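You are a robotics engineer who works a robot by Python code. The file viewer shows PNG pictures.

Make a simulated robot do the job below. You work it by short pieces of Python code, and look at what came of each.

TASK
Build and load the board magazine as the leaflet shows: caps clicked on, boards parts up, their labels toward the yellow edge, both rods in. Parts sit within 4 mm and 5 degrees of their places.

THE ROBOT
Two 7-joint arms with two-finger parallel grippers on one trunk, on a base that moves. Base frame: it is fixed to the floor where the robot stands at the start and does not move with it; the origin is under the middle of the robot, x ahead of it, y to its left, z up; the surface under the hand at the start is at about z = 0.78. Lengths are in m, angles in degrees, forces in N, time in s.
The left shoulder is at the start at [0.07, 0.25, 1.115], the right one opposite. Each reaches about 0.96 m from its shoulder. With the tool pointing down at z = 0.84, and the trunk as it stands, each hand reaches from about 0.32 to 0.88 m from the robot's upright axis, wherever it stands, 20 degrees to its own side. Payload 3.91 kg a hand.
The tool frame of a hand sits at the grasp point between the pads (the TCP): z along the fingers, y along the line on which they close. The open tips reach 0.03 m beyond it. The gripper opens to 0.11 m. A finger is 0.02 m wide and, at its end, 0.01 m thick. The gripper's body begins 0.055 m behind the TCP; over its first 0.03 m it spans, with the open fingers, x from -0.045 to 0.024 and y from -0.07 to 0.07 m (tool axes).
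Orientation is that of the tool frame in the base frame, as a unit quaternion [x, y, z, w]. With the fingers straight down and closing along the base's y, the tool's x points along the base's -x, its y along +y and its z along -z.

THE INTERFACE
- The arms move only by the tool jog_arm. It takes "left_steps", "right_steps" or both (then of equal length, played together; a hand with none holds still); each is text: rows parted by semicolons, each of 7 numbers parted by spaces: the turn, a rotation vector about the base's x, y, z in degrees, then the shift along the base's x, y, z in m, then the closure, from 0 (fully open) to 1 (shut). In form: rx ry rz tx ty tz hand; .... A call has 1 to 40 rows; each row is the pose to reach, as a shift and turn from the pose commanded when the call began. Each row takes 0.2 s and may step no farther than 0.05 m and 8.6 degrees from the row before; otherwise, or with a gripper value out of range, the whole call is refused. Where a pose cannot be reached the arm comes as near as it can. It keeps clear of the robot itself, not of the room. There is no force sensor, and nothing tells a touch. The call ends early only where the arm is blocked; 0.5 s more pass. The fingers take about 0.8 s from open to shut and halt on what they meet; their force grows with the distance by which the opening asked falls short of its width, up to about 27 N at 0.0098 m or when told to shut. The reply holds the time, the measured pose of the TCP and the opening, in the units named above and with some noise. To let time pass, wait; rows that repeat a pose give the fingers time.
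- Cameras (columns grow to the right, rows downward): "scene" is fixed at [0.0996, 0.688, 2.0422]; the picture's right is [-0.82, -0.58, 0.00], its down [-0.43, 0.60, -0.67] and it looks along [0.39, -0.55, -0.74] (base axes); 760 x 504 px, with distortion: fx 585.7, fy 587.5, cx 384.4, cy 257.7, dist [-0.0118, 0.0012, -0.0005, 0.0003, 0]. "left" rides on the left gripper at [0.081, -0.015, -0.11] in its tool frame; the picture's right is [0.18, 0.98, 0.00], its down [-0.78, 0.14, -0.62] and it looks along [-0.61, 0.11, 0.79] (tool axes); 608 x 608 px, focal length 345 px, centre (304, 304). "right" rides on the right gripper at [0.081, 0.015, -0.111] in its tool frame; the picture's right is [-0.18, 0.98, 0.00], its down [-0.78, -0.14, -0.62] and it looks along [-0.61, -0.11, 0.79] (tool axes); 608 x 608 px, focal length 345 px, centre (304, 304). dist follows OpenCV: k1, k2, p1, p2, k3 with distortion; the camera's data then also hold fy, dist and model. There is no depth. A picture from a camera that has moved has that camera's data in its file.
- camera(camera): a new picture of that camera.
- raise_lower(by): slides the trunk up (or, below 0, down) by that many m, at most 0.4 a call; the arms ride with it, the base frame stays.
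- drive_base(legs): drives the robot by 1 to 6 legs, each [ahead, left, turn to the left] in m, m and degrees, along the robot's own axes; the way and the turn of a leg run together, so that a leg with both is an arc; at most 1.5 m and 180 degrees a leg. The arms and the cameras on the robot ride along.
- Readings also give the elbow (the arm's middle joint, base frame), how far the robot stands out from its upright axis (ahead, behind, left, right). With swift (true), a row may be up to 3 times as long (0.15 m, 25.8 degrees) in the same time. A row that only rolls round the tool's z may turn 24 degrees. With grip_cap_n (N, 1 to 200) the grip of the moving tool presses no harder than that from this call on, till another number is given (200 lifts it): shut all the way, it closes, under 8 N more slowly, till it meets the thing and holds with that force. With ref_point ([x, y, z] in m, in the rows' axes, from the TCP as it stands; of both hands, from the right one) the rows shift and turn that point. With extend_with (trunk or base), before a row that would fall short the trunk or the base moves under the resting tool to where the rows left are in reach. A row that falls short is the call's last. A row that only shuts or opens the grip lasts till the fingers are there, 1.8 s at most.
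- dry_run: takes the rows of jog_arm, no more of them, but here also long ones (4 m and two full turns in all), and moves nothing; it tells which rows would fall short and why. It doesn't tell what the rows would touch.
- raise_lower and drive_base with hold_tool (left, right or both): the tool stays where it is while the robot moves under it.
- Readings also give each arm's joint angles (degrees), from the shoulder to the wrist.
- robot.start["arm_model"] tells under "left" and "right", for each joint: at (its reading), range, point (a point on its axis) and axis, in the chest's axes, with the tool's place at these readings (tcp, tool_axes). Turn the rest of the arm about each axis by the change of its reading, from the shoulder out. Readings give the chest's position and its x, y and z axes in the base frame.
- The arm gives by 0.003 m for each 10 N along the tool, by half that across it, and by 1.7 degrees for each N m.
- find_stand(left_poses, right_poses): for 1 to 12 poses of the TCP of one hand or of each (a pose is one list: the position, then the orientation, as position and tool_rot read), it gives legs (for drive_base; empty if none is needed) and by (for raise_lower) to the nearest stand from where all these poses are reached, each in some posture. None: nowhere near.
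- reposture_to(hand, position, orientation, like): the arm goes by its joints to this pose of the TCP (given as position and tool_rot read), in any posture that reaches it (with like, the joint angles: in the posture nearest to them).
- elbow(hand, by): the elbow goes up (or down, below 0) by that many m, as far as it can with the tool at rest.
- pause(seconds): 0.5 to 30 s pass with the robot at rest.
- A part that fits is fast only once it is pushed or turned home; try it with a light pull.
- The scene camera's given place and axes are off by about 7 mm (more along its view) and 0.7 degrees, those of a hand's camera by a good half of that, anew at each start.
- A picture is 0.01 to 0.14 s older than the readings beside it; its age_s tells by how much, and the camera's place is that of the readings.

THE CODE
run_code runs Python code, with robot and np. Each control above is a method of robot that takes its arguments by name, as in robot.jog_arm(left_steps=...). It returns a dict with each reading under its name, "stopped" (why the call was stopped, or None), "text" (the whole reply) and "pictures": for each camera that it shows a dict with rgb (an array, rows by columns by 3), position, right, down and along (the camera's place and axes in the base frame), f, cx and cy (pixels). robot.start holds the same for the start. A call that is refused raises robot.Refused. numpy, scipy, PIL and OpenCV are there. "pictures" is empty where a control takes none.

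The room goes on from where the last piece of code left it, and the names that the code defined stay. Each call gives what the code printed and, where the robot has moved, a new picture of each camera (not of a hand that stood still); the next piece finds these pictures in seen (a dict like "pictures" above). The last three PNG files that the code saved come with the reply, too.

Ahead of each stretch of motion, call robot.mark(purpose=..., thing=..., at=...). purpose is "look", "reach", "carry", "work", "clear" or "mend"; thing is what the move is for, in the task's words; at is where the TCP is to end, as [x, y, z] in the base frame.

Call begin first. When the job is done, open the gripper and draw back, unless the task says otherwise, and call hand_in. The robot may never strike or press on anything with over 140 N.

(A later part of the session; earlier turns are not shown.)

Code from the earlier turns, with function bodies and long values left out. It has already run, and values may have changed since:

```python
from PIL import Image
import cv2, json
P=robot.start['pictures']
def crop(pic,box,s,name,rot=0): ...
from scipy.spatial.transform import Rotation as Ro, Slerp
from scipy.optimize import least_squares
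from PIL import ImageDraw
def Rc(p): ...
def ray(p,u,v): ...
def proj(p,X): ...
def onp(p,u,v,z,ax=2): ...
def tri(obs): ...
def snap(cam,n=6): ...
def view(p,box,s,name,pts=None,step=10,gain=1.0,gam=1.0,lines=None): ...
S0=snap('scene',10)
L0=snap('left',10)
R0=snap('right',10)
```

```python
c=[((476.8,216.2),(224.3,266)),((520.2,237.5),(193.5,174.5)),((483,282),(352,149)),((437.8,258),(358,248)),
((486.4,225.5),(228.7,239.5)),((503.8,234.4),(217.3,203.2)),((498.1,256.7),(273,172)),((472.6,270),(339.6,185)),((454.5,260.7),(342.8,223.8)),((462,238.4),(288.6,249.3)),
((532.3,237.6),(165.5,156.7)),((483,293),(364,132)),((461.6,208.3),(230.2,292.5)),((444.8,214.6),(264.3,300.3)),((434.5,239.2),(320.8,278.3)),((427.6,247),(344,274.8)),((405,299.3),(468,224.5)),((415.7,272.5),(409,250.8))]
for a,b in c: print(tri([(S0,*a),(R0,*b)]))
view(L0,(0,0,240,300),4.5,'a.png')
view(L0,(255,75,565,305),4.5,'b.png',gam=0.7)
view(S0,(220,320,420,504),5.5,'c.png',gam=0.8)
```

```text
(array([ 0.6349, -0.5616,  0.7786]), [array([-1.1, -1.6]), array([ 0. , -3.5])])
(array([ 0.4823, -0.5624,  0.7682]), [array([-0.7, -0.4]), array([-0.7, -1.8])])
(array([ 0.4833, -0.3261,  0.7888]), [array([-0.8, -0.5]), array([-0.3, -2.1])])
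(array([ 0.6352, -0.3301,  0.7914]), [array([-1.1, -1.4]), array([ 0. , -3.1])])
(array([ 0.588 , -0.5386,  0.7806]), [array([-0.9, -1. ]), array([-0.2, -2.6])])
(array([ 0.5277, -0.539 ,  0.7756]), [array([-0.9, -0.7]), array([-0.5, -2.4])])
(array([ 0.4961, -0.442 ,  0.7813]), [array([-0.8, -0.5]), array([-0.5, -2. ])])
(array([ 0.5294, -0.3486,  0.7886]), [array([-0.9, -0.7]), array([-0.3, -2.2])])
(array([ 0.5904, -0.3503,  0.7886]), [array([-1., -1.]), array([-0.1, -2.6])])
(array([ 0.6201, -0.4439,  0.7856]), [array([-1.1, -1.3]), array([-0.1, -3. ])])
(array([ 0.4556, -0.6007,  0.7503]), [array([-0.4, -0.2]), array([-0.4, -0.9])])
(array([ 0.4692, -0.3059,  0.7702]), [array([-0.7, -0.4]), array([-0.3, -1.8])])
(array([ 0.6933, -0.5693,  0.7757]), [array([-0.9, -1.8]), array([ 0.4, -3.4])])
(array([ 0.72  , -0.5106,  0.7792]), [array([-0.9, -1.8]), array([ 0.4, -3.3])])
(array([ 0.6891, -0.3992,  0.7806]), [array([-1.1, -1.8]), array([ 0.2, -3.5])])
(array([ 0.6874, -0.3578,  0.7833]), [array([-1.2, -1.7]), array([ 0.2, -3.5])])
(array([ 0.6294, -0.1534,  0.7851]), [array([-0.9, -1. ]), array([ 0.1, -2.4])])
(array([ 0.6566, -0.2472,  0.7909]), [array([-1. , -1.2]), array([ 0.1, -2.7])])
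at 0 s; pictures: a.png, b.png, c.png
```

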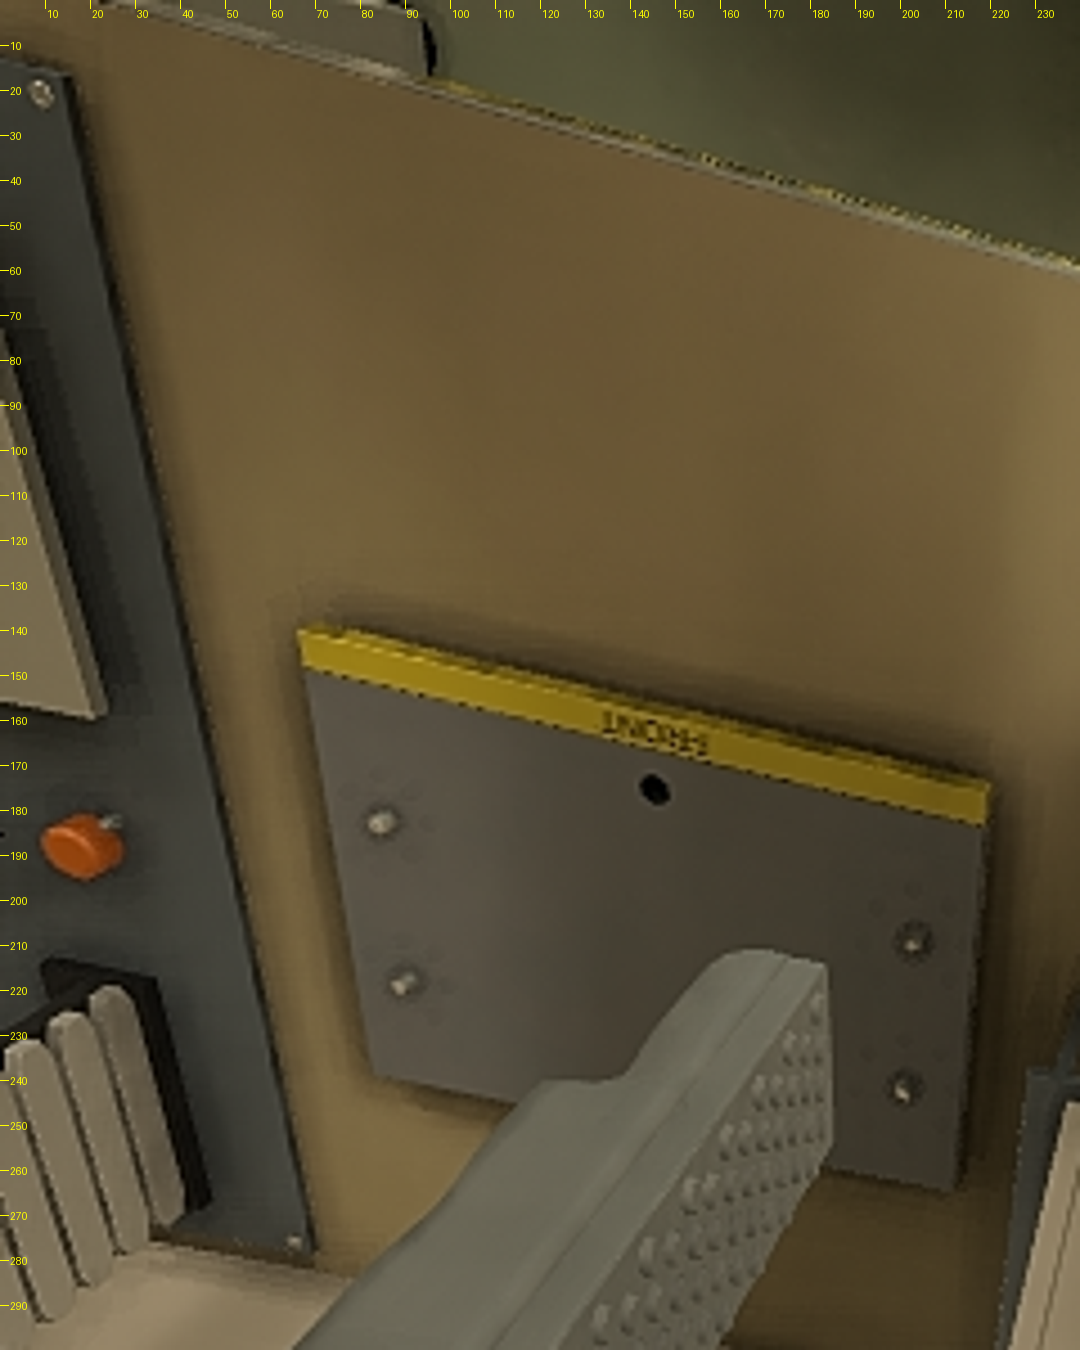

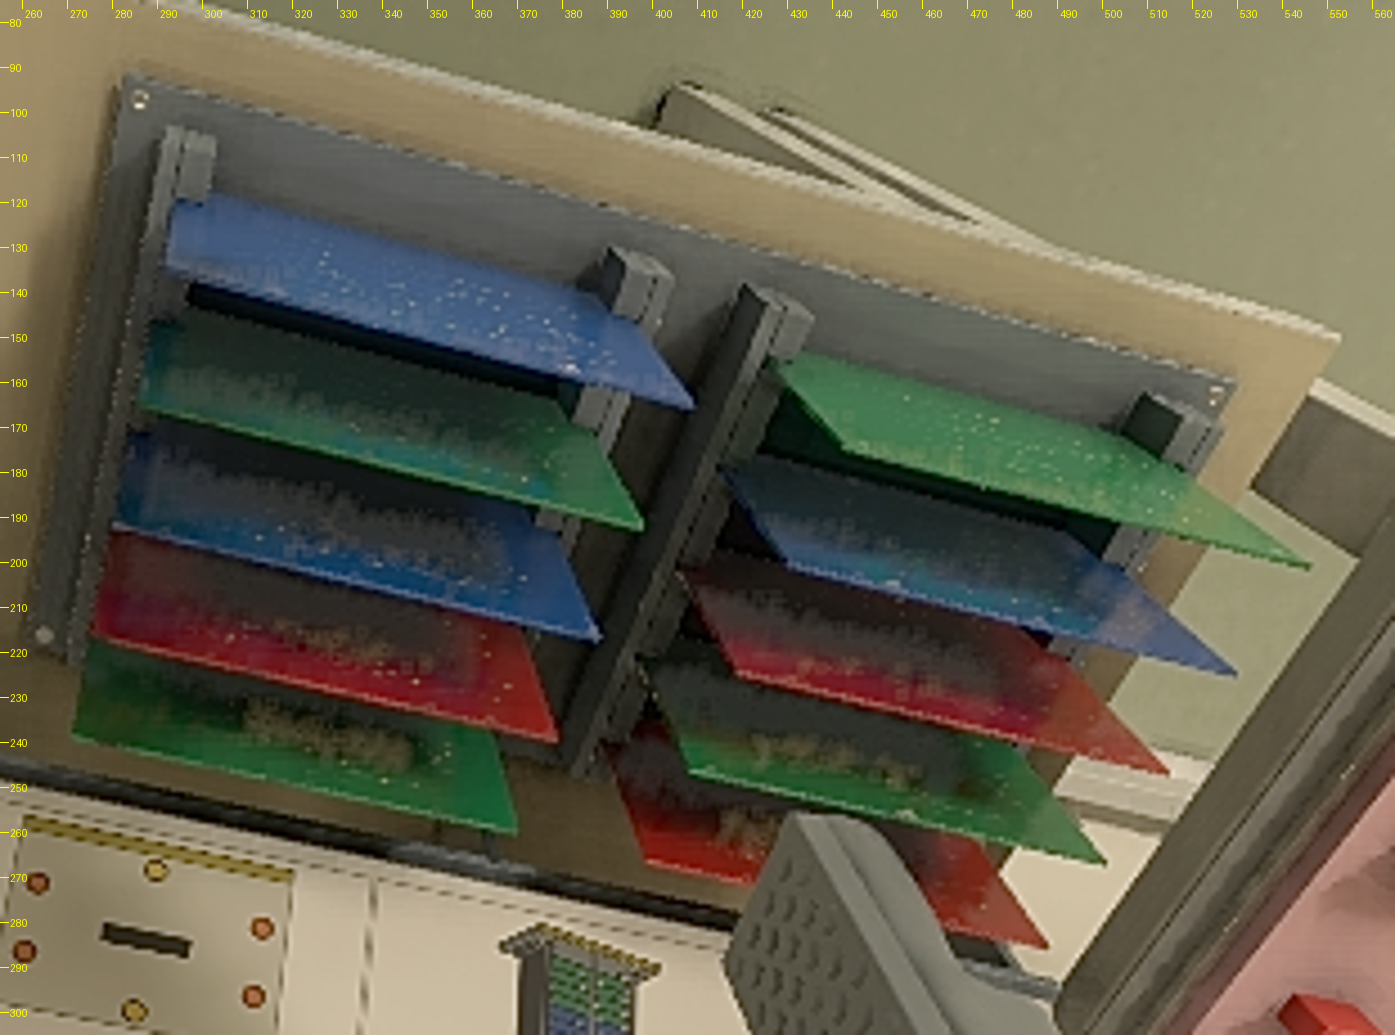

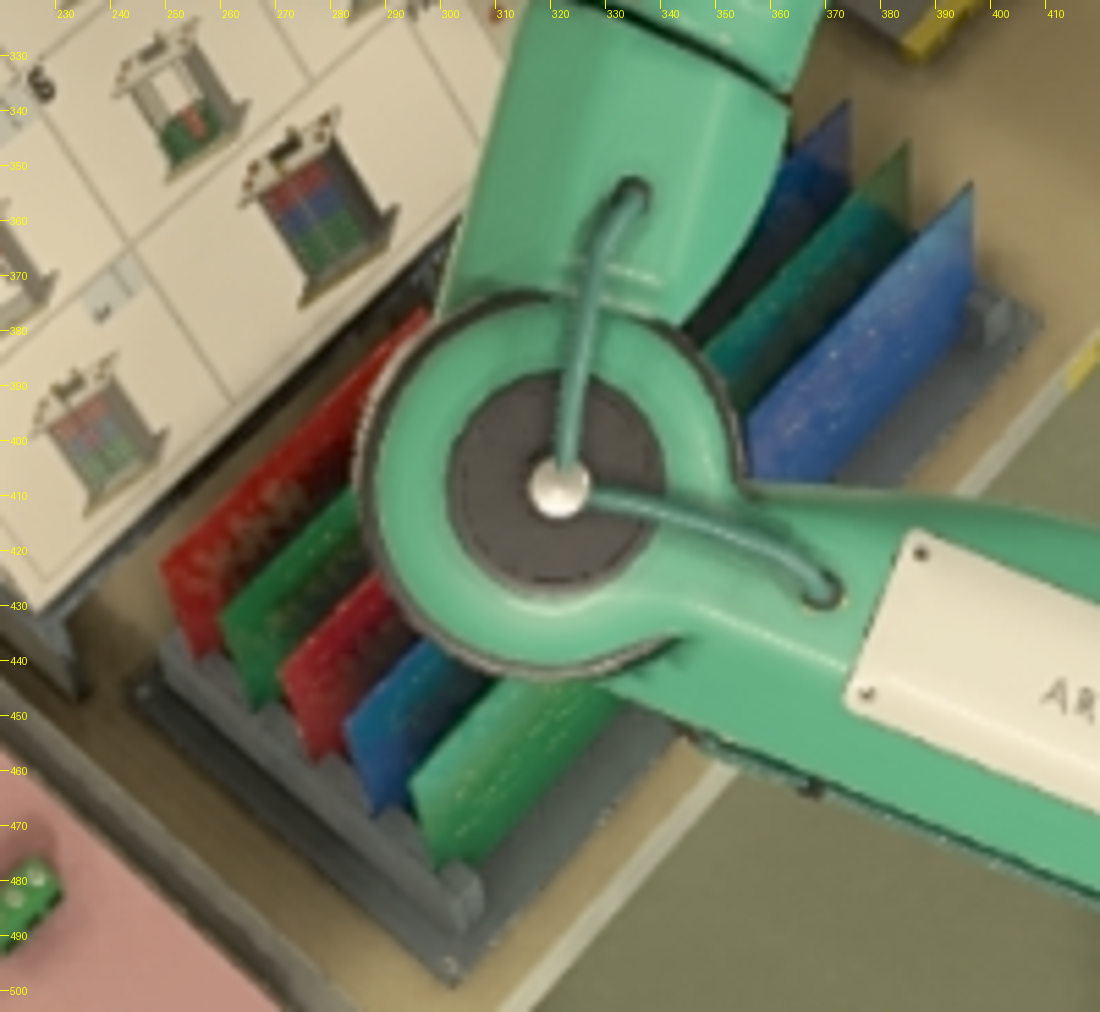

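```python
PIC={'S0':(S0,'scene'),'R0':(R0,'right'),'L0':(L0,'left')}
OBS=[]
def ob(pic,sig=0.5,**k):
    global OBS
    for n,uv in k.items():
        OBS=[o for o in OBS if not(o[0]==pic and o[1]==n)]
        OBS.append((pic,n,uv[0],uv[1],sig))
names=['tc_fr','tc_nr','tc_nl','tc_fl','th_fr','th_nr','th_n','th_nl','th_fl','th_f','ts_nr','ts_nl','cap1','cap2','cap3','cap4','bh_n','bp_nr']
for n,(a,b) in zip(names,c):
    ob('S0',**{n:a}); ob('R0',**{n:b})
ob('L0',ts_nl=(9,20.6),ts_fl=(65.4,275.7),bh_n=(145.4,175.3),bp_nr=(84.5,182.8),bp_fr=(89.3,218.6),bp_nl=(202.7,209.7),bp_fl=(200.3,242.6),
   bc_nr=(66.2,140.3),bc_nl=(220,174.5),bc_fl=(211.5,264.3),bc_fr=(83,238.4),tc_fl=(20,159.5),rs_nr=(286,97),rs_nl=(525,162.7),rs_fr=(264.8,216.2),
   A0r=(291.5,134.5),A1r=(286,165),A2r=(280,191.5),A3r=(275.3,215.5),A4r=(271,238.5),A0l=(409,165.5),A1l=(398,192.3),A2l=(388.3,217.2),A3l=(378.8,239.7),A4l=(370,259.8),
   B0l=(546.3,201),B1l=(529.8,224.8),B2l=(514.8,246.6),B3l=(501,266.6),B4l=(488,285.5),B0r=(442,174.5),B1r=(429.7,200.3),B2r=(418.5,224.3),B3r=(408,246.3),B4r=(398.5,266.3))
ob('S0',sig=0.7,A0r=(396.5,353),A1r=(385,345.5),A2r=(374.2,338),B0l=(294.3,462.5),B1l=(282.4,451.5),B2l=(270.6,441.8),B3l=(259.8,432),B4l=(249,422.5),rs_nl=(302,495.5),rs_nr=(406,378.5),bc_nr=(436,280.5),bc_nl=(386.5,330.5))
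ob('R0',bc_nr=(396.3,214.5),bc_nl=(545.3,202),bc_fr=(392.5,300),ts_fl=(365.2,336.7),bp_fr=(406.2,280.5),bp_nl=(524,239.3))
LEVEL=[['tc_fr','tc_nr','tc_nl','tc_fl','th_fr','th_nr','th_n','th_nl','th_fl','th_f'],['ts_nr','ts_nl','ts_fl'],['cap1','cap2','cap3','cap4'],['bh_n','bc_nr','bc_nl','bc_fl','bc_fr','bh_f'],['bp_nr','bp_fr','bp_nl','bp_fl'],['rs_nr','rs_nl','rs_fr'],
 [f'{a}{i}{s}' for a in 'AB' for i in range(5) for s in 'rl']]
CAL={k:np.zeros(6) for k in ['scene','left','right']}
def corr(p,d):
    R=Rc(p); u,_,vt=np.linalg.svd(R); R=u@vt
    R2=R@Ro.from_rotvec(d[:3]).as_matrix(); q=dict(p)
    q['position']=np.array(p['position'])+R@d[3:6]; q['right'],q['down'],q['along']=R2.T
    return q
def C(p,cam): return corr(p,CAL[cam])
PT={}
EXTRA=[]
def BA(verbose=True,picsig=(0.0006,0.0003)):
    from scipy.sparse import lil_matrix
    ns=sorted({o[1] for o in OBS}); ix={n:i for i,n in enumerate(ns)}
    pn=sorted({o[0] for o in OBS}); 
    for n in ns:
        if n not in PT:
            ob_=[(C(*PIC[o[0]]),o[2],o[3]) for o in OBS if o[1]==n]
            PT[n]=tri(ob_)[0] if len(ob_)>1 else onp(*ob_[0],0.85)
    cams=['scene','left','right']
    x0=np.concatenate([CAL[k] for k in cams]+[np.zeros(6*len(pn))]+[PT[n] for n in ns]); o0=18+6*len(pn)
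    byp={k:[o for o in OBS if o[0]==k] for k in pn}
    arr={k:(np.array([ix[o[1]] for o in v]),np.array([[o[2],o[3]] for o in v]),np.array([o[4] for o in v])) for k,v in byp.items()}
    def f(x,det=False):
        X=x[o0:].reshape(-1,3); r=[]; D={}
        for j,k in enumerate(pn):
            p,cam=PIC[k]; i=cams.index(cam); e=x[18+6*j:24+6*j]
            I,uv,sg=arr[k]
            d=proj(corr(p,x[6*i:6*i+6]+e),X[I])-uv; D[k]=d
            r.append((d/sg[:,None]).ravel())
            s=(1e-5,1e-5) if cam=='scene' else picsig
            r.append(e/np.repeat(s,3))
        r.append(x[:6]/np.repeat([0.008,0.006],3)); r.append(x[6:18]/np.tile(np.repeat([0.005,0.003],3),2))
        for g in LEVEL:
            z=np.array([X[ix[n],2] for n in g if n in ix])
            if len(z)>1: r.append((z-z.mean())/0.0003)
        for e in EXTRA: r.append(np.atleast_1d(e(lambda n:X[ix[n]],{k:x[6*i:6*i+6] for i,k in enumerate(cams)})))
        r.append((X.ravel()-x0[o0:])/1.0)
        return D if det else np.concatenate(r)
    s=least_squares(f,x0,x_scale=0.001,loss='soft_l1',f_scale=2.0,max_nfev=40)
    x=s.x
    for i,k in enumerate(cams): CAL[k]=x[6*i:6*i+6].copy()
    for n in ns: PT[n]=x[o0+3*ix[n]:o0+3*ix[n]+3].copy()
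    cov=np.linalg.pinv(s.jac.T@s.jac); sd=np.sqrt(np.diag(cov))
    global SD; SD={n:sd[o0+3*ix[n]:o0+3*ix[n]+3] for n in ns}
    D=f(x,True)
    for i,k in enumerate(cams): print(k,np.degrees(CAL[k][:3]).round(2),(CAL[k][3:]*1000).round(1),'sd',np.degrees(sd[6*i:6*i+3]).round(2),(sd[6*i+3:6*i+6]*1000).round(1))
    for k in pn:
        bad=[(o[1],d.round(1)) for o,d in zip(byp[k],D[k]) if np.linalg.norm(d)>2.5*o[4]]
        print(k,'rms',np.sqrt((D[k]**2).mean()).round(2),bad)
    if verbose:
        for n in ns: print(n,PT[n],(SD[n]*1000).round(1))
BA()
```

```text
scene [ 0.39  0.08 -0.38] [ 3.4 -1.  -1.5] sd [0.19 0.19 0.23] [4.9 4.8 5.7]
left [ 0.13 -0.53  0.11] [-0.8  2.   0.3] sd [0.21 0.2  0.18] [2.5 2.6 2.3]
right [ 0.05  0.03 -0.32] [ 0.7 -1.9  0.3] sd [0.22 0.22 0.21] [2.8 2.7 2.4]
L0 rms 0.22 []
R0 rms 0.4 [('bc_nr', array([0.6, 2.3]))]
S0 rms 0.24 []
A0l [0.5166 0.1956 0.8981] [2.9 2.8 3.9]
A0r [0.5074 0.0506 0.8981] [2.7 2.7 3.9]
A1l [0.5502 0.1936 0.8981] [3.  2.8 3.9]
A1r [0.5419 0.0492 0.8981] [2.8 2.7 3.9]
A2l [0.5844 0.1922 0.8981] [3.1 2.9 3.9]
A2r [0.5753 0.0463 0.8981] [2.9 2.7 3.9]
A3l [0.6183 0.1898 0.8981] [3.2 2.9 3.9]
A3r [0.6083 0.0443 0.8981] [3.1 2.7 3.9]
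A4l [0.6514 0.1871 0.8981] [3.3 2.9 3.9]
A4r [0.6427 0.0425 0.8981] [3.2 2.8 3.9]
B0l [0.5277 0.3847 0.8981] [3.2 3.5 3.9]
B0r [0.5197 0.2392 0.8981] [2.9 2.9 3.9]
B1l [0.5615 0.3824 0.8982] [3.2 3.5 3.9]
B1r [0.553  0.2371 0.8981] [3.  3.  3.9]
B2l [0.5953 0.3805 0.8981] [3.3 3.5 3.9]
B2r [0.587  0.2353 0.8981] [3.1 3.  3.9]
B3l [0.6288 0.3783 0.8981] [3.4 3.5 3.9]
B3r [0.621  0.2332 0.8981] [3.2 3.  3.9]
B4l [0.663  0.3761 0.8982] [3.6 3.6 3.9]
B4r [0.6546 0.2312 0.8981] [3.4 3.1 3.9]
bc_fl [ 0.7656 -0.0593  0.7968] [4.  3.  4.2]
bc_fr [ 0.7521 -0.2769  0.7968] [3.9 3.2 4.2]
bc_nl [ 0.6044 -0.0486  0.7967] [3.2 2.7 4.2]
bc_nr [ 0.5912 -0.2673  0.7967] [3.2 3.  4.2]
bh_n [ 0.6232 -0.1593  0.7969] [3.2 2.8 4.2]
bp_fl [ 0.72   -0.0767  0.8052] [3.7 2.9 4.2]
bp_fr [ 0.7075 -0.2542  0.8052] [3.6 3.1 4.2]
bp_nl [ 0.6598 -0.0721  0.8052] [3.4 2.8 4.2]
bp_nr [ 0.6489 -0.2502  0.8052] [3.3 3.  4.2]
cap1 [ 0.6819 -0.5611  0.8012] [3.9 4.3 4.4]
cap2 [ 0.7094 -0.5057  0.8012] [4.  4.  4.4]
cap3 [ 0.6796 -0.3982  0.8011] [3.7 3.5 4.4]
cap4 [ 0.6792 -0.3583  0.8012] [3.6 3.3 4.4]
rs_fr [0.6609 0.0254 0.7891] [3.6 3.  4.6]
rs_nl [0.5074 0.4018 0.7891] [3.4 3.7 4.6]
rs_nr [0.4855 0.0361 0.789 ] [2.9 2.8 4.6]
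tc_fl [ 0.6271 -0.3317  0.8098] [3.3 3.1 4.2]
tc_fr [ 0.6225 -0.5508  0.8097] [3.6 4.1 4.2]
tc_nl [ 0.478  -0.3278  0.8097] [2.9 3.  4.2]
tc_nr [ 0.4731 -0.5466  0.8097] [3.1 4.  4.2]
th_f [ 0.6105 -0.4404  0.8097] [3.4 3.5 4.2]
th_fl [ 0.5822 -0.3508  0.8097] [3.2 3.2 4.2]
th_fr [ 0.5776 -0.5293  0.8097] [3.4 4.  4.2]
th_n [ 0.489  -0.4376  0.8097] [3.  3.4 4.2]
th_nl [ 0.5227 -0.3493  0.8097] [3.  3.1 4.2]
th_nr [ 0.5182 -0.5277  0.8097] [3.2 3.9 4.2]
ts_fl [ 0.8436 -0.3309  0.7892] [4.5 3.5 4.3]
ts_nl [ 0.4646 -0.3081  0.7892] [2.9 3.  4.3]
ts_nr [ 0.4484 -0.5841  0.7892] [3.2 4.3 4.3]
at 0 s; pictures: none, as the robot has not moved
```

```python
s0,r0,l0=C(S0,'scene'),C(R0,'right'),C(L0,'left')
for n,uv in dict(w1pn=(335.8,305.8),w1pf=(337.6,329.2),w2pn=(288.2,310.3)).items(): print(n,onp(r0,*uv,0.797))
for n,uv in dict(w1nr=(330,295.8),w1nl=(349.5,294),w1fr=(333,337),w2nr=(281.3,300.2),w2nl=(300.5,298.3)).items(): print(n,onp(r0,*uv,0.790),onp(r0,*uv,0.795))
print('L0 foot',onp(l0,34.7,217,0.79),onp(l0,47,266,0.79),onp(l0,10,213,0.79))
for z in [1.0,1.02,1.04,1.06]:
    print(z,[onp(s0,*uv,z) for uv in [(417.4,145),(434.5,154.5),(397.8,160.3),(415.3,167.3)]])
print('rod',tri([(s0,449.7,193),(r0,234.3,327)]))
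print(onp(r0,243,355,tri([(s0,449.7,193),(r0,234.3,327)])[0][2]))
for z in [1.04,1.06,1.08,1.1]:
    print(z,[onp(s0,*uv,z) for uv in [(457.7,129),(437.7,120)]])
print('table edge',onp(l0,95,18,0.783),onp(l0,240,60,0.783),onp(l0,552,150,0.783),onp(r0,143,141,0.783))
print('room wall',onp(r0,380,341,0.783),onp(r0,260,349,0.783),onp(l0,70,283,0.783))
view(L0,(0,195,80,325),9,'a.png',gam=0.8)
view(S0,(380,110,480,235),10,'b.png',gam=0.8)
# rectify leaflet
src=np.float32([[149.5,323],[301.5,210],[375,325],[227.5,431]])
print(onp(l0,237,246,0.81))
```

```text
w1pn [ 0.7476 -0.38    0.797 ]
w1pf [ 0.8059 -0.3833  0.797 ]
w2pn [ 0.7428 -0.4686  0.797 ]
w1nr [ 0.7282 -0.3879  0.79  ] [ 0.7245 -0.3877  0.795 ]
w1nl [ 0.7303 -0.3524  0.79  ] [ 0.7265 -0.3526  0.795 ]
w1fr [ 0.8316 -0.395   0.79  ] [ 0.8269 -0.3948  0.795 ]
w2nr [ 0.7226 -0.4777  0.79  ] [ 0.7189 -0.4767  0.795 ]
w2nl [ 0.7244 -0.442   0.79  ] [ 0.7208 -0.4413  0.795 ]
L0 foot [ 0.7291 -0.3522  0.79  ] [ 0.827  -0.3585  0.79  ] [ 0.7288 -0.3905  0.79  ]
1.0 [array([ 0.8332, -0.5225,  1.    ]), array([ 0.7682, -0.5137,  1.    ]), array([ 0.839 , -0.4293,  1.    ]), array([ 0.7809, -0.4323,  1.    ])]
1.02 [array([ 0.8191, -0.4994,  1.02  ]), array([ 0.7554, -0.4908,  1.02  ]), array([ 0.8248, -0.4079,  1.02  ]), array([ 0.7678, -0.4109,  1.02  ])]
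1.04 [array([ 0.805 , -0.4762,  1.04  ]), array([ 0.7425, -0.4678,  1.04  ]), array([ 0.8105, -0.3866,  1.04  ]), array([ 0.7547, -0.3894,  1.04  ])]
1.06 [array([ 0.7909, -0.4531,  1.06  ]), array([ 0.7296, -0.4448,  1.06  ]), array([ 0.7963, -0.3652,  1.06  ]), array([ 0.7416, -0.368 ,  1.06  ])]
rod (array([ 0.7298, -0.5618,  0.8396]), [array([-0. , -0.1]), array([ 0. , -0.1])])
[ 0.8013 -0.5666  0.8396]
1.04 [array([ 0.7519, -0.6099,  1.04  ]), array([ 0.8235, -0.6142,  1.04  ])]
1.06 [array([ 0.7389, -0.5841,  1.06  ]), array([ 0.809 , -0.5883,  1.06  ])]
1.08 [array([ 0.7258, -0.5583,  1.08  ]), array([ 0.7945, -0.5624,  1.08  ])]
1.1 [array([ 0.7128, -0.5325,  1.1   ]), array([ 0.78  , -0.5365,  1.1   ])]
table edge [ 0.444  -0.2067  0.783 ] [ 0.4555 -0.0289  0.783 ] [0.4849 0.4352 0.783 ] [ 0.4249 -0.6085  0.783 ]
room wall [ 0.8663 -0.3013  0.783 ] [ 0.8459 -0.5506  0.783 ] [ 0.8652 -0.3306  0.783 ]
[ 0.7128 -0.0143  0.81  ]
at 0 s; pictures: a.png, b.png
```

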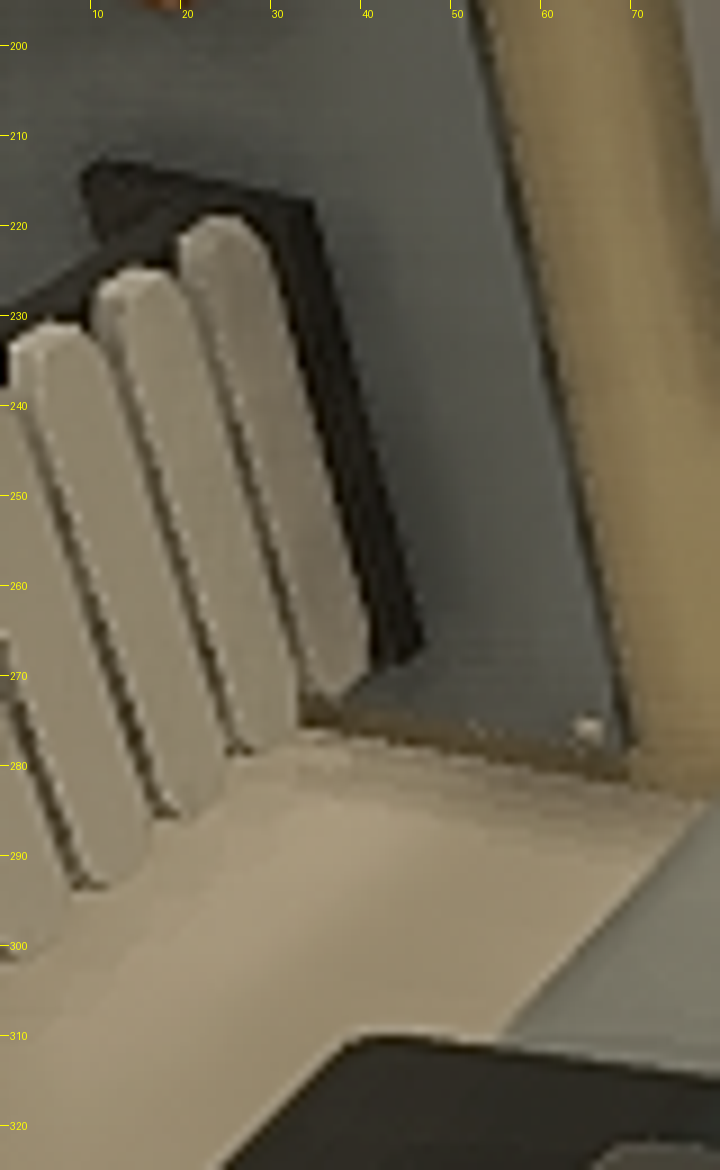

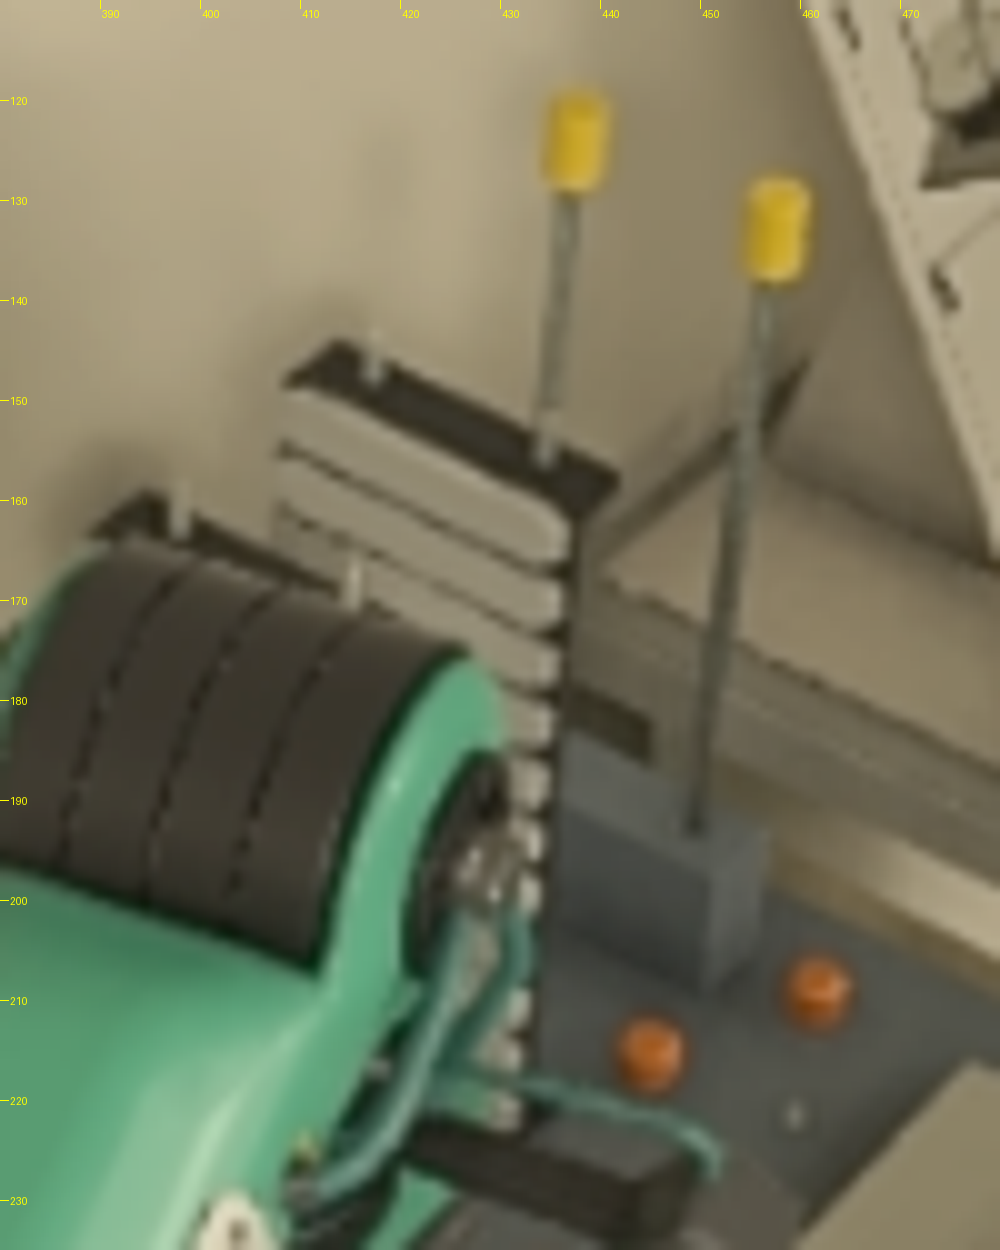

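```python
RD=Ro.from_quat([0,1,0,0])
def Rz(a): return Ro.from_euler('z',a,degrees=True)
def Ry(a): return Ro.from_euler('y',a,degrees=True)
def Rx(a): return Ro.from_euler('x',a,degrees=True)
def down(yaw): return Rz(yaw)*RD
V=lambda *a: np.array(a,float)
ST=robot.start; LAST=ST
CMD={a:[np.array(ST[a+'_position']),Ro.from_quat(ST[a+'_tool_rot']),0.110] for a in ['left','right']}
def meas(a,r=None):
    r=r or LAST; return np.array(r[a+'_position']),Ro.from_quat(r[a+'_tool_rot'])
def plan(a,wps,v=0.8,acc=0.3,vend=None,start=None):
    """wps: (pos,rot,width[,blend m]); v in fractions of the row limit"""
    p,R,w=start or CMD[a]; K=[(p,R,w,0)]
    for q in wps:
        K.append((K[-1][0] if q[0] is None else np.array(q[0],float),K[-1][1] if q[1] is None else q[1],K[-1][2] if q[2] is None else q[2],q[3] if len(q)>3 else 0.02))
    def vec(k,prev=None):
        q=k[1].as_quat()
        if prev is not None and q@prev[3:7]<0: q=-q
        return np.concatenate([k[0],q,[k[2]]])
    X=[vec(K[0])]
    for k in K[1:]: X.append(vec(k,X[-1]))
    def dist(x,y):
        c=abs(x[3:7]@y[3:7])/np.linalg.norm(x[3:7])/np.linalg.norm(y[3:7])
        return max(np.linalg.norm(x[:3]-y[:3])/0.05,np.degrees(2*np.arccos(min(1,c)))/8.6,abs(x[7]-y[7])/0.04,1e-9)
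    def lerp(x,y,t):
        z=x+(y-x)*t; om=np.arccos(np.clip(x[3:7]@y[3:7],-1,1))
        if om>1e-4: z[3:7]=(np.sin((1-t)*om)*x[3:7]+np.sin(t*om)*y[3:7])/np.sin(om)
        z[3:7]/=np.linalg.norm(z[3:7]); return z
    Dn=[X[0]]; cur=X[0]
    for i in range(1,len(X)):
        if i<len(X)-1 and K[i][3]>0:
            b=K[i][3]/0.05
            A=lerp(X[i],X[i-1],min(0.5,b/dist(X[i],X[i-1]))); B=lerp(X[i],X[i+1],min(0.5,b/dist(X[i],X[i+1])))
            Dn+=[lerp(cur,A,t) for t in np.linspace(0,1,41)[1:]]
            Dn+=[lerp(lerp(A,X[i],t),lerp(X[i],B,t),t) for t in np.linspace(0,1,21)[1:]]; cur=B
        else:
            Dn+=[lerp(cur,X[i],t) for t in np.linspace(0,1,41)[1:]]; cur=X[i]
    s=np.concatenate([[0],np.cumsum([dist(Dn[i],Dn[i+1]) for i in range(len(Dn)-1)])]); Ls=s[-1]
    ss=np.linspace(0,Ls,400); m=(ss[1:]+ss[:-1])/2
    a2=vend or acc
    vv=np.minimum(v,np.minimum(np.sqrt(2*acc*m),np.sqrt(2*a2*(Ls-m))))
    t=np.concatenate([[0],np.cumsum(np.diff(ss)/vv)]); n=max(1,int(np.ceil(t[-1])))
    out=[]
    for si in np.interp(np.linspace(0,t[-1],n+1)[1:],t,ss):
        j=min(np.searchsorted(s,si),len(s)-1); j=max(j,1)
        z=lerp(Dn[j-1],Dn[j],float(np.clip((si-s[j-1])/max(s[j]-s[j-1],1e-12),0,1)))
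        out.append((z[:3].copy(),Ro.from_quat(z[3:7]),z[7]))
    out[-1]=(K[-1][0],K[-1][1],K[-1][2])
    return out
def rows(a,seq):
    p0,R0_,_=CMD[a]
    return '; '.join(' '.join(f'{x:.5f}' for x in [*(R*R0_.inv()).as_rotvec(degrees=True),*(p-p0),np.clip(1-w/0.11,0,1)]) for p,R,w in seq)
def rep(r,arms=('left','right')):
    print('t',r.get('time_s'),'stopped',r['stopped'])
    for a in arms:
        p,R=meas(a,r)
        print(a,p,'err mm',((p-CMD[a][0])*1000).round(1),'deg',(R*CMD[a][1].inv()).as_rotvec(degrees=True).round(2),'w',r[a+'_grip_width'],'q',r[a+'_joint angles'],'elb',r[a+'_elbow'])
def run(quiet=False,**k):
    global LAST
    seqs={a:k.pop(a) for a in ['left','right'] if a in k}
    n=max(len(s) for s in seqs.values())
    seqs={a:list(s)+[s[-1]]*(n-len(s)) for a,s in seqs.items()}
    for i in range(0,n,40):
        r=robot.jog_arm(**{a+'_steps':rows(a,s[i:i+40]) for a,s in seqs.items()},**k); LAST=r
        for a,s in seqs.items(): CMD[a]=list(s[i:i+40][-1])
        if r['stopped']:
            print('STOPPED',r['text']); rep(r,list(seqs)); raise RuntimeError('stopped')
    if not quiet: rep(r,list(seqs))
    return r
def go(a,wps,v=0.8,acc=0.3,vend=None,**k): return run(**{a:plan(a,wps,v,acc,vend)},**k)
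def dry(a,wps):
    seq=[];p,R,w=CMD[a]
    for q in wps:
        p=p if q[0] is None else np.array(q[0],float); R=R if q[1] is None else q[1]; seq.append((p,R,w))
    r=robot.dry_run(**{a+'_steps':rows(a,seq)}); print(r['text']); return r
AM=ST['arm_model']
def FK(a,q,chest=None):
    m=AM[a]; R=np.eye(3); t=np.zeros(3); pts=[]
    for i in range(7):
        pt=np.array(m['point'][i]); pts.append(R@pt+t)
        ax=np.array(m['axis'][i]); Ri=Ro.from_rotvec(ax/np.linalg.norm(ax)*np.radians(q[i]-m['at'][i])).as_matrix()
        t=t+R@(pt-Ri@pt); R=R@Ri
    c=np.array(LAST['chest position']) if chest is None else np.array(chest); A=np.array(LAST['chest axes']).T
    return A@(R@np.array(m['tcp'])+t)+c, Ro.from_matrix(A@R@np.array(m['tool_axes']).T), np.array(pts)@A.T+c
print(FK('right',ST['right_joint angles']),FK('left',ST['left_joint angles']))
dry('right',[((0.70,-0.376,1.14),down(-3.3),None),((0.776,-0.375,1.09),None,None),((0.776,-0.375,1.025),None,None),((0.776,-0.375,1.07),None,None),((0.70,-0.25,1.08),down(-60),None),((0.69,-0.15,1.08),down(-120),None),((0.69,-0.08,1.07),down(-183),None),((0.69,-0.08,1.03),None,None)])
dry('right',[((0.70,-0.376,1.14),down(-3.3),None),((0.776,-0.375,1.09),None,None),((0.776,-0.375,1.025),None,None),((0.776,-0.375,1.07),None,None),((0.70,-0.25,1.08),down(60),None),((0.69,-0.15,1.08),down(120),None),((0.69,-0.08,1.07),down(176),None),((0.69,-0.08,1.03),None,None)])
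```

```text
(array([ 0.427 , -0.3824,  1.1904]), Rotation.from_matrix(array([[-1.    , -0.0017,  0.0019],
                            [-0.0017,  1.    ,  0.0014],
                            [-0.0019,  0.0014, -1.    ]])), array([[ 0.0696, -0.1738,  1.1149],
       [ 0.0696, -0.2494,  1.1149],
       [ 0.077 , -0.3489,  1.1817],
       [ 0.1126, -0.5757,  1.3432],
       [ 0.2185, -0.523 ,  1.3636],
       [ 0.4266, -0.3826,  1.3804],
       [ 0.4267, -0.3826,  1.3254]])) (array([0.4924, 0.0689, 1.2218]), Rotation.from_matrix(array([[-1.    , -0.0005,  0.0018],
                            [-0.0005,  1.    ,  0.0001],
                            [-0.0018,  0.0001, -1.    ]])), array([[0.0696, 0.175 , 1.115 ],
       [0.0696, 0.2506, 1.115 ],
       [0.1733, 0.2985, 1.1518],
       [0.4199, 0.393 , 1.2471],
       [0.455 , 0.2935, 1.3046],
       [0.4921, 0.0689, 1.4118],
       [0.4922, 0.0689, 1.3568]]))
right hand would fall short: row 2, 3, 4, 5, 6, 7, 8 (row 2: joint 1, 2 at its end (1 is at the shoulder); short by 0.032 m and 0.0 degrees; another posture of the arm reaches the last pose; with extend_with the robot looks for a place from which the rows are in reach)
right hand would fall short: row 2, 3, 4, 5, 6, 7, 8 (row 2: joint 1, 2 at its end (1 is at the shoulder); short by 0.032 m and 0.0 degrees; another posture of the arm reaches the last pose; with extend_with the robot looks for a place from which the rows are in reach)
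at 0 s; pictures: scene
```

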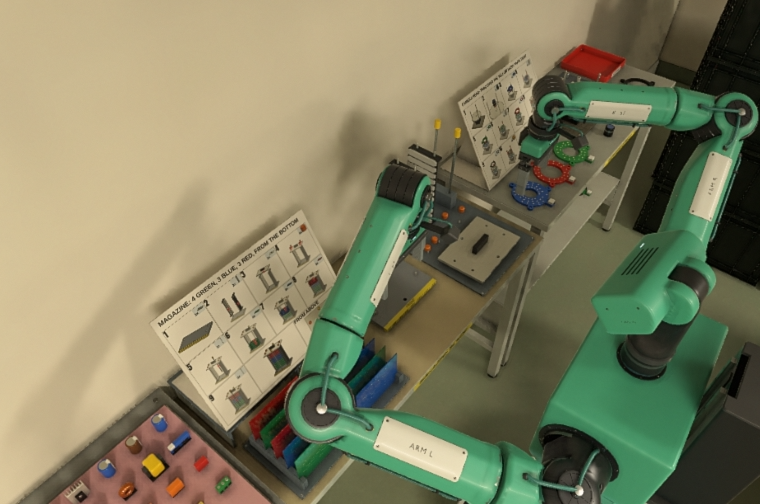

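```python
RNG=np.array(AM['right']['range'])
def IK(a,p,R,q0,chest=None,wq=0.0,wm=1.0):
    mid=RNG.mean(1); half=(RNG[:,1]-RNG[:,0])/2; q0=np.array(q0,float)
    def f(q):
        P_,R_,_=FK(a,q,chest)
        return np.concatenate([(P_-p)*1000,(R_*R.inv()).as_rotvec()*300,wm*((q-mid)/half)**3,wq*(q-q0)/50])
    s=least_squares(f,np.clip(q0,RNG[:,0]+.1,RNG[:,1]-.1),bounds=(RNG[:,0],RNG[:,1]),x_scale=30,max_nfev=200)
    P_,R_,pts=FK(a,s.x,chest)
    return s.x,np.linalg.norm(P_-p)*1000,np.degrees((R_*R.inv()).magnitude()),pts[3]
def allIK(a,p,R,chest=None,n=14):
    rs=np.random.RandomState(0); out=[]
    for i in range(n):
        q0=rs.uniform(RNG[:,0],RNG[:,1]); q0[0]=rs.uniform(20,120); q0[1]=rs.uniform(0,70)
        q,e,er,el=IK(a,np.array(p,float),R,q0,chest)
        if e<1.5 and er<1 and not any(np.abs(q-o[0]).max()<8 for o in out): out.append((q,el))
    for q,el in out: print('  ',q.round(0),'elbow',el.round(2),'margin',np.minimum(q-RNG[:,0],RNG[:,1]-q).min().round(0))
    return out
for dz in [0,0.1]:
  ch=np.array(LAST['chest position'])+[0,0,dz]; print('dz',dz)
  for p,y in [((0.68,-0.376,1.15),-3.3),((0.776,-0.375,1.09),-3.3),((0.69,-0.08,1.07),176.5)]:
    print(p,y); allIK('right',p,down(y),ch,8)
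```

```text
dz 0
(0.68, -0.376, 1.15) -3.3
   [125. -18. 118.  67.  54.  90. 142.] elbow [ 0.39 -0.14  1.33] margin 5.0
   [ 119.   42. -105.   67.  108. -102.   27.] elbow [ 0.34 -0.51  1.26] margin 13.0
   [ 119.   42. -106.   67.  -72.  102. -153.] elbow [ 0.34 -0.51  1.26] margin 13.0
(0.776, -0.375, 1.09) -3.3
   [108.  -9. 104.  41.  70.  96. 153.] elbow [ 0.45 -0.21  1.23] margin 14.0
   [ 106.   29.  -98.   41.   99. -100.   15.] elbow [ 0.42 -0.43  1.21] margin 15.0
   [ 107.   29. -101.   41.  -78.   99. -166.] elbow [ 0.41 -0.43  1.22] margin 6.0
(0.69, -0.08, 1.07) 176.5
   [ 107.   18.  -98.   68.  106.  -94. -126.] elbow [ 0.44 -0.35  1.23] margin 21.0
   [ 111.   17. -105.   68.  -68.   90.   52.] elbow [ 0.43 -0.35  1.25] margin 25.0
dz 0.1
(0.68, -0.376, 1.15) -3.3
   [ 92. -23.  73.  75.  93. 107. 132.] elbow [ 0.44 -0.11  1.23] margin 0.0
   [ 108.   47. -101.   75.  101.  -95.   31.] elbow [ 0.34 -0.53  1.3 ] margin 20.0
   [120. -19. 122.  75.  56.  79. 139.] elbow [ 0.41 -0.13  1.4 ] margin 4.0
   [ 109.   47. -102.   75.  -78.   95. -149.] elbow [ 0.34 -0.53  1.3 ] margin 20.0
(0.776, -0.375, 1.09) -3.3
   [101. -12. 105.  48.  74.  88. 149.] elbow [ 0.46 -0.18  1.29] margin 11.0
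   [ 97.  33. -95.  48.  95. -93.  18.] elbow [ 0.41 -0.45  1.26] margin 22.0
   [  99.   33.  -98.   48.  -82.   92. -162.] elbow [ 0.41 -0.45  1.26] margin 10.0
(0.69, -0.08, 1.07) 176.5
   [  98.   19.  -97.   73.   99.  -88. -124.] elbow [ 0.45 -0.36  1.27] margin 27.0
   [ 102.   19. -103.   73.  -77.   85.   56.] elbow [ 0.45 -0.36  1.29] margin 30.0
at 0 s; pictures: none, as the robot has not moved
```

```python
qA=[108,35,-100,50,-75,100,-155]; qB=[106,29,-98,41,99,-100,15]
tests=[((0.772,-0.465,1.09),-3.3),((0.772,-0.465,1.025),-3.3),((0.678,-0.245,1.07),-3.5),((0.55,-0.44,0.845),-91),((0.684,-0.163,1.11),-93.5),((0.71,-0.506,0.82),-10),((0.68,-0.56,0.82),-10),((0.72,-0.077,1.09),-10),((0.73,-0.562,1.09),-20),((0.80,-0.567,1.09),-20),((0.745,-0.167,1.36),-3.5)]
for dz in [0,0.1,0.2]:
  ch=np.array(LAST['chest position'])+[0,0,dz]; print('dz',dz)
  for p,y in tests:
    o=[]
    for q0 in [qA,qB]:
        q,e,er,el=IK('right',np.array(p),down(y),q0,ch); o.append(f'{q.round(0)} e{e:.0f} m{np.minimum(q-RNG[:,0],RNG[:,1]-q).min():.0f}')
    print(p,y,*o)
q0=np.array(ST['right_joint angles'])
for q1 in [[119,42,-106,67,-72,102,-153],[119,42,-105,67,108,-102,27]]:
    print()
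    for t in np.linspace(0,1,9):
        P_,R_,pts=FK('right',q0+(np.array(q1)-q0)*t); print(P_.round(3),R_.as_matrix()[:,2].round(2),pts[3].round(2))
```

```text
dz 0
(0.772, -0.465, 1.09) -3.3 [ 103.   35.  -90.   38.  -90.  102. -172.] e10 m0 [ 105.   31.  -96.   31.   95. -102.    3.] e0 m13
(0.772, -0.465, 1.025) -3.3 [  98.   36.  -90.   40.  -90.   98. -172.] e4 m0 [ 99.  35. -94.  38.  94. -97.   6.] e0 m18
(0.678, -0.245, 1.07) -3.5 [ 111.   36. -103.   78.  -73.   93. -136.] e0 m22 [ 110.   36. -102.   78.  106.  -94.   44.] e0 m21
(0.55, -0.44, 0.845) -91 [ 80.  69. -90. 101. -95.  82. -57.] e0 m33 [ 77.  69. -85. 101.  84. -83. 123.] e0 m32
(0.684, -0.163, 1.11) -93.5 [ 116.   25. -106.   72.  -66.   93.  -43.] e0 m22 [ 115.   26. -104.   72.  112.  -94.  138.] e0 m21
(0.71, -0.506, 0.82) -10 [  82.   49.  -92.   56.  -90.   80. -162.] e0 m10 [ 78.  49. -85.  56.  85. -83.  18.] e0 m32
(0.68, -0.56, 0.82) -10 [  81.   54.  -91.   58.  -90.   80. -166.] e0 m6 [ 77.  54. -84.  58.  86. -82.  14.] e0 m33
(0.72, -0.077, 1.09) -10 [ 110.   13. -103.   58.  -69.   94. -126.] e0 m21 [108.  13. -99.  58. 107. -96.  54.] e0 m19
(0.73, -0.562, 1.09) -20 [ 108.   40. -101.   33.  -83.  101. -168.] e0 m4 [ 106.   41.  -97.   33.   94. -102.   12.] e0 m13
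(0.8, -0.567, 1.09) -20 [ 104.   31.  -94.   18.  -90.   98. -172.] e34 m0 [103.  26. -98.   6.  93. -98.  -0.] e30 m4
(0.745, -0.167, 1.36) -3.5 [ 127.   -3. -147.   10.  -28.  115. -167.] e28 m0 [ 127.   -3. -147.   10.  152. -115.   13.] e28 m0
dz 0.1
(0.772, -0.465, 1.09) -3.3 [  95.   37.  -90.   41.  -90.   95. -172.] e2 m0 [ 96.  36. -93.  40.  92. -94.   7.] e0 m21
(0.772, -0.465, 1.025) -3.3 [  90.   37.  -90.   42.  -90.   90. -172.] e1 m0 [ 90.  37. -89.  41.  89. -90.   8.] e0 m25
(0.678, -0.245, 1.07) -3.5 [ 101.   38. -101.   81.  -81.   87. -134.] e0 m28 [100.  38. -99.  81.  98. -89.  46.] e0 m26
(0.55, -0.44, 0.845) -91 [  66.   66.  -86.   96. -102.   74.  -58.] e0 m41 [ 59.  65. -77.  96.  76. -77. 121.] e0 m38
(0.684, -0.163, 1.11) -93.5 [ 106.   28. -104.   77.  -75.   87.  -39.] e0 m28 [ 105.   28. -102.   77.  104.  -89.  141.] e0 m26
(0.71, -0.506, 0.82) -10 [  72.   44.  -89.   48.  -92.   73. -166.] e0 m6 [ 67.  43. -77.  48.  79. -77.  14.] e0 m38
(0.68, -0.56, 0.82) -10 [  71.   50.  -88.   50.  -91.   72. -170.] e0 m2 [ 65.  49. -75.  50.  80. -76.  10.] e0 m39
(0.72, -0.077, 1.09) -10 [ 102.   15. -101.   64.  -76.   88. -123.] e0 m27 [ 99.  15. -97.  63. 100. -90.  58.] e0 m25
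(0.73, -0.562, 1.09) -20 [  99.   45.  -98.   42.  -85.   93. -164.] e0 m8 [ 97.  45. -93.  42.  92. -95.  17.] e0 m20
(0.8, -0.567, 1.09) -20 [  95.   32.  -92.   19.  -90.   92. -172.] e24 m0 [ 95.  26. -90.   6.  88. -92.  -0.] e20 m4
(0.745, -0.167, 1.36) -3.5 [ 119.    6. -104.   27.  -67.  112. -155.] e0 m3 [ 118.    6.  -99.   27.  108. -113.   25.] e0 m2
dz 0.2
(0.772, -0.465, 1.09) -3.3 [  87.   37.  -90.   41.  -90.   87. -172.] e1 m0 [ 86.  37. -87.  41.  87. -88.   7.] e0 m27
(0.772, -0.465, 1.025) -3.3 [  82.   36.  -91.   40.  -90.   81. -172.] e3 m0 [ 79.  35. -82.  38.  83. -84.   6.] e0 m31
(0.678, -0.245, 1.07) -3.5 [  90.   38.  -99.   81.  -88.   81. -133.] e0 m34 [ 88.  38. -95.  81.  89. -84.  47.] e0 m31
(0.55, -0.44, 0.845) -91 [  56.   60.  -84.   87. -106.   65.  -60.] e0 m50 [ 44.  59. -67.  87.  68. -71. 118.] e0 m44
(0.684, -0.163, 1.11) -93.5 [  96.   29. -101.   79.  -84.   83.  -38.] e0 m32 [ 93.  29. -98.  79.  94. -85. 143.] e0 m29
(0.71, -0.506, 0.82) -10 [  64.   36.  -89.   33.  -90.   64. -172.] e4 m0 [ 58.  33. -64.  30.  70. -71.   4.] e0 m28
(0.68, -0.56, 0.82) -10 [  63.   43.  -90.   40.  -90.   63. -172.] e9 m0 [ 56.  39. -63.  33.  72. -70.   1.] e0 m31
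(0.72, -0.077, 1.09) -10 [  92.   16. -100.   64.  -84.   83. -122.] e0 m32 [ 89.  16. -95.  64.  92. -85.  58.] e0 m30
(0.73, -0.562, 1.09) -20 [  88.   46.  -94.   43.  -87.   86. -163.] e0 m9 [ 86.  46. -86.  43.  88. -88.  17.] e0 m27
(0.8, -0.567, 1.09) -20 [  87.   32.  -90.   19.  -90.   85. -172.] e22 m0 [ 87.  26. -87.   6.  88. -85.  -0.] e19 m4
(0.745, -0.167, 1.36) -3.5 [ 115.   16. -104.   48.  -68.  101. -145.] e0 m14 [ 113.   16. -100.   48.  109. -102.   35.] e0 m13

[ 0.427 -0.382  1.19 ] [ 0.  0. -1.] [ 0.11 -0.58  1.34]
[ 0.421 -0.476  1.183] [ 0.08  0.16 -0.98] [ 0.06 -0.61  1.28]
[ 0.424 -0.538  1.144] [ 0.13  0.32 -0.94] [ 0.05 -0.64  1.21]
[ 0.451 -0.557  1.09 ] [ 0.14  0.46 -0.88] [ 0.07 -0.65  1.14]
[ 0.499 -0.537  1.046] [ 0.09  0.54 -0.84] [ 0.13 -0.64  1.09]
[ 0.557 -0.49   1.027] [ 0.01  0.55 -0.84] [ 0.2  -0.63  1.08]
[ 0.611 -0.435  1.038] [-0.06  0.46 -0.89] [ 0.27 -0.6   1.11]
[ 0.653 -0.393  1.079] [-0.07  0.27 -0.96] [ 0.32 -0.55  1.18]
[ 0.681 -0.375  1.153] [-0. -0. -1.] [ 0.34 -0.5   1.26]

[ 0.427 -0.382  1.19 ] [ 0.  0. -1.] [ 0.11 -0.58  1.34]
[ 0.468 -0.39   1.235] [ 0.33  0.61 -0.72] [ 0.06 -0.61  1.28]
[ 0.523 -0.456  1.304] [ 0.66  0.75 -0.1 ] [ 0.05 -0.64  1.21]
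[ 0.586 -0.566  1.322] [0.85 0.41 0.33] [ 0.07 -0.65  1.14]
[ 0.664 -0.639  1.261] [0.96 0.01 0.27] [ 0.13 -0.64  1.09]
[ 0.741 -0.619  1.168] [ 0.98 -0.13 -0.12] [ 0.2  -0.63  1.08]
[ 0.777 -0.528  1.103] [ 0.82 -0.03 -0.57] [ 0.27 -0.6   1.11]
[ 0.751 -0.432  1.098] [ 0.45  0.06 -0.89] [ 0.32 -0.55  1.18]
[ 0.681 -0.371  1.158] [ 0.01  0.01 -1.  ] [ 0.34 -0.5   1.26]
at 0 s; pictures: none, as the robot has not moved
```

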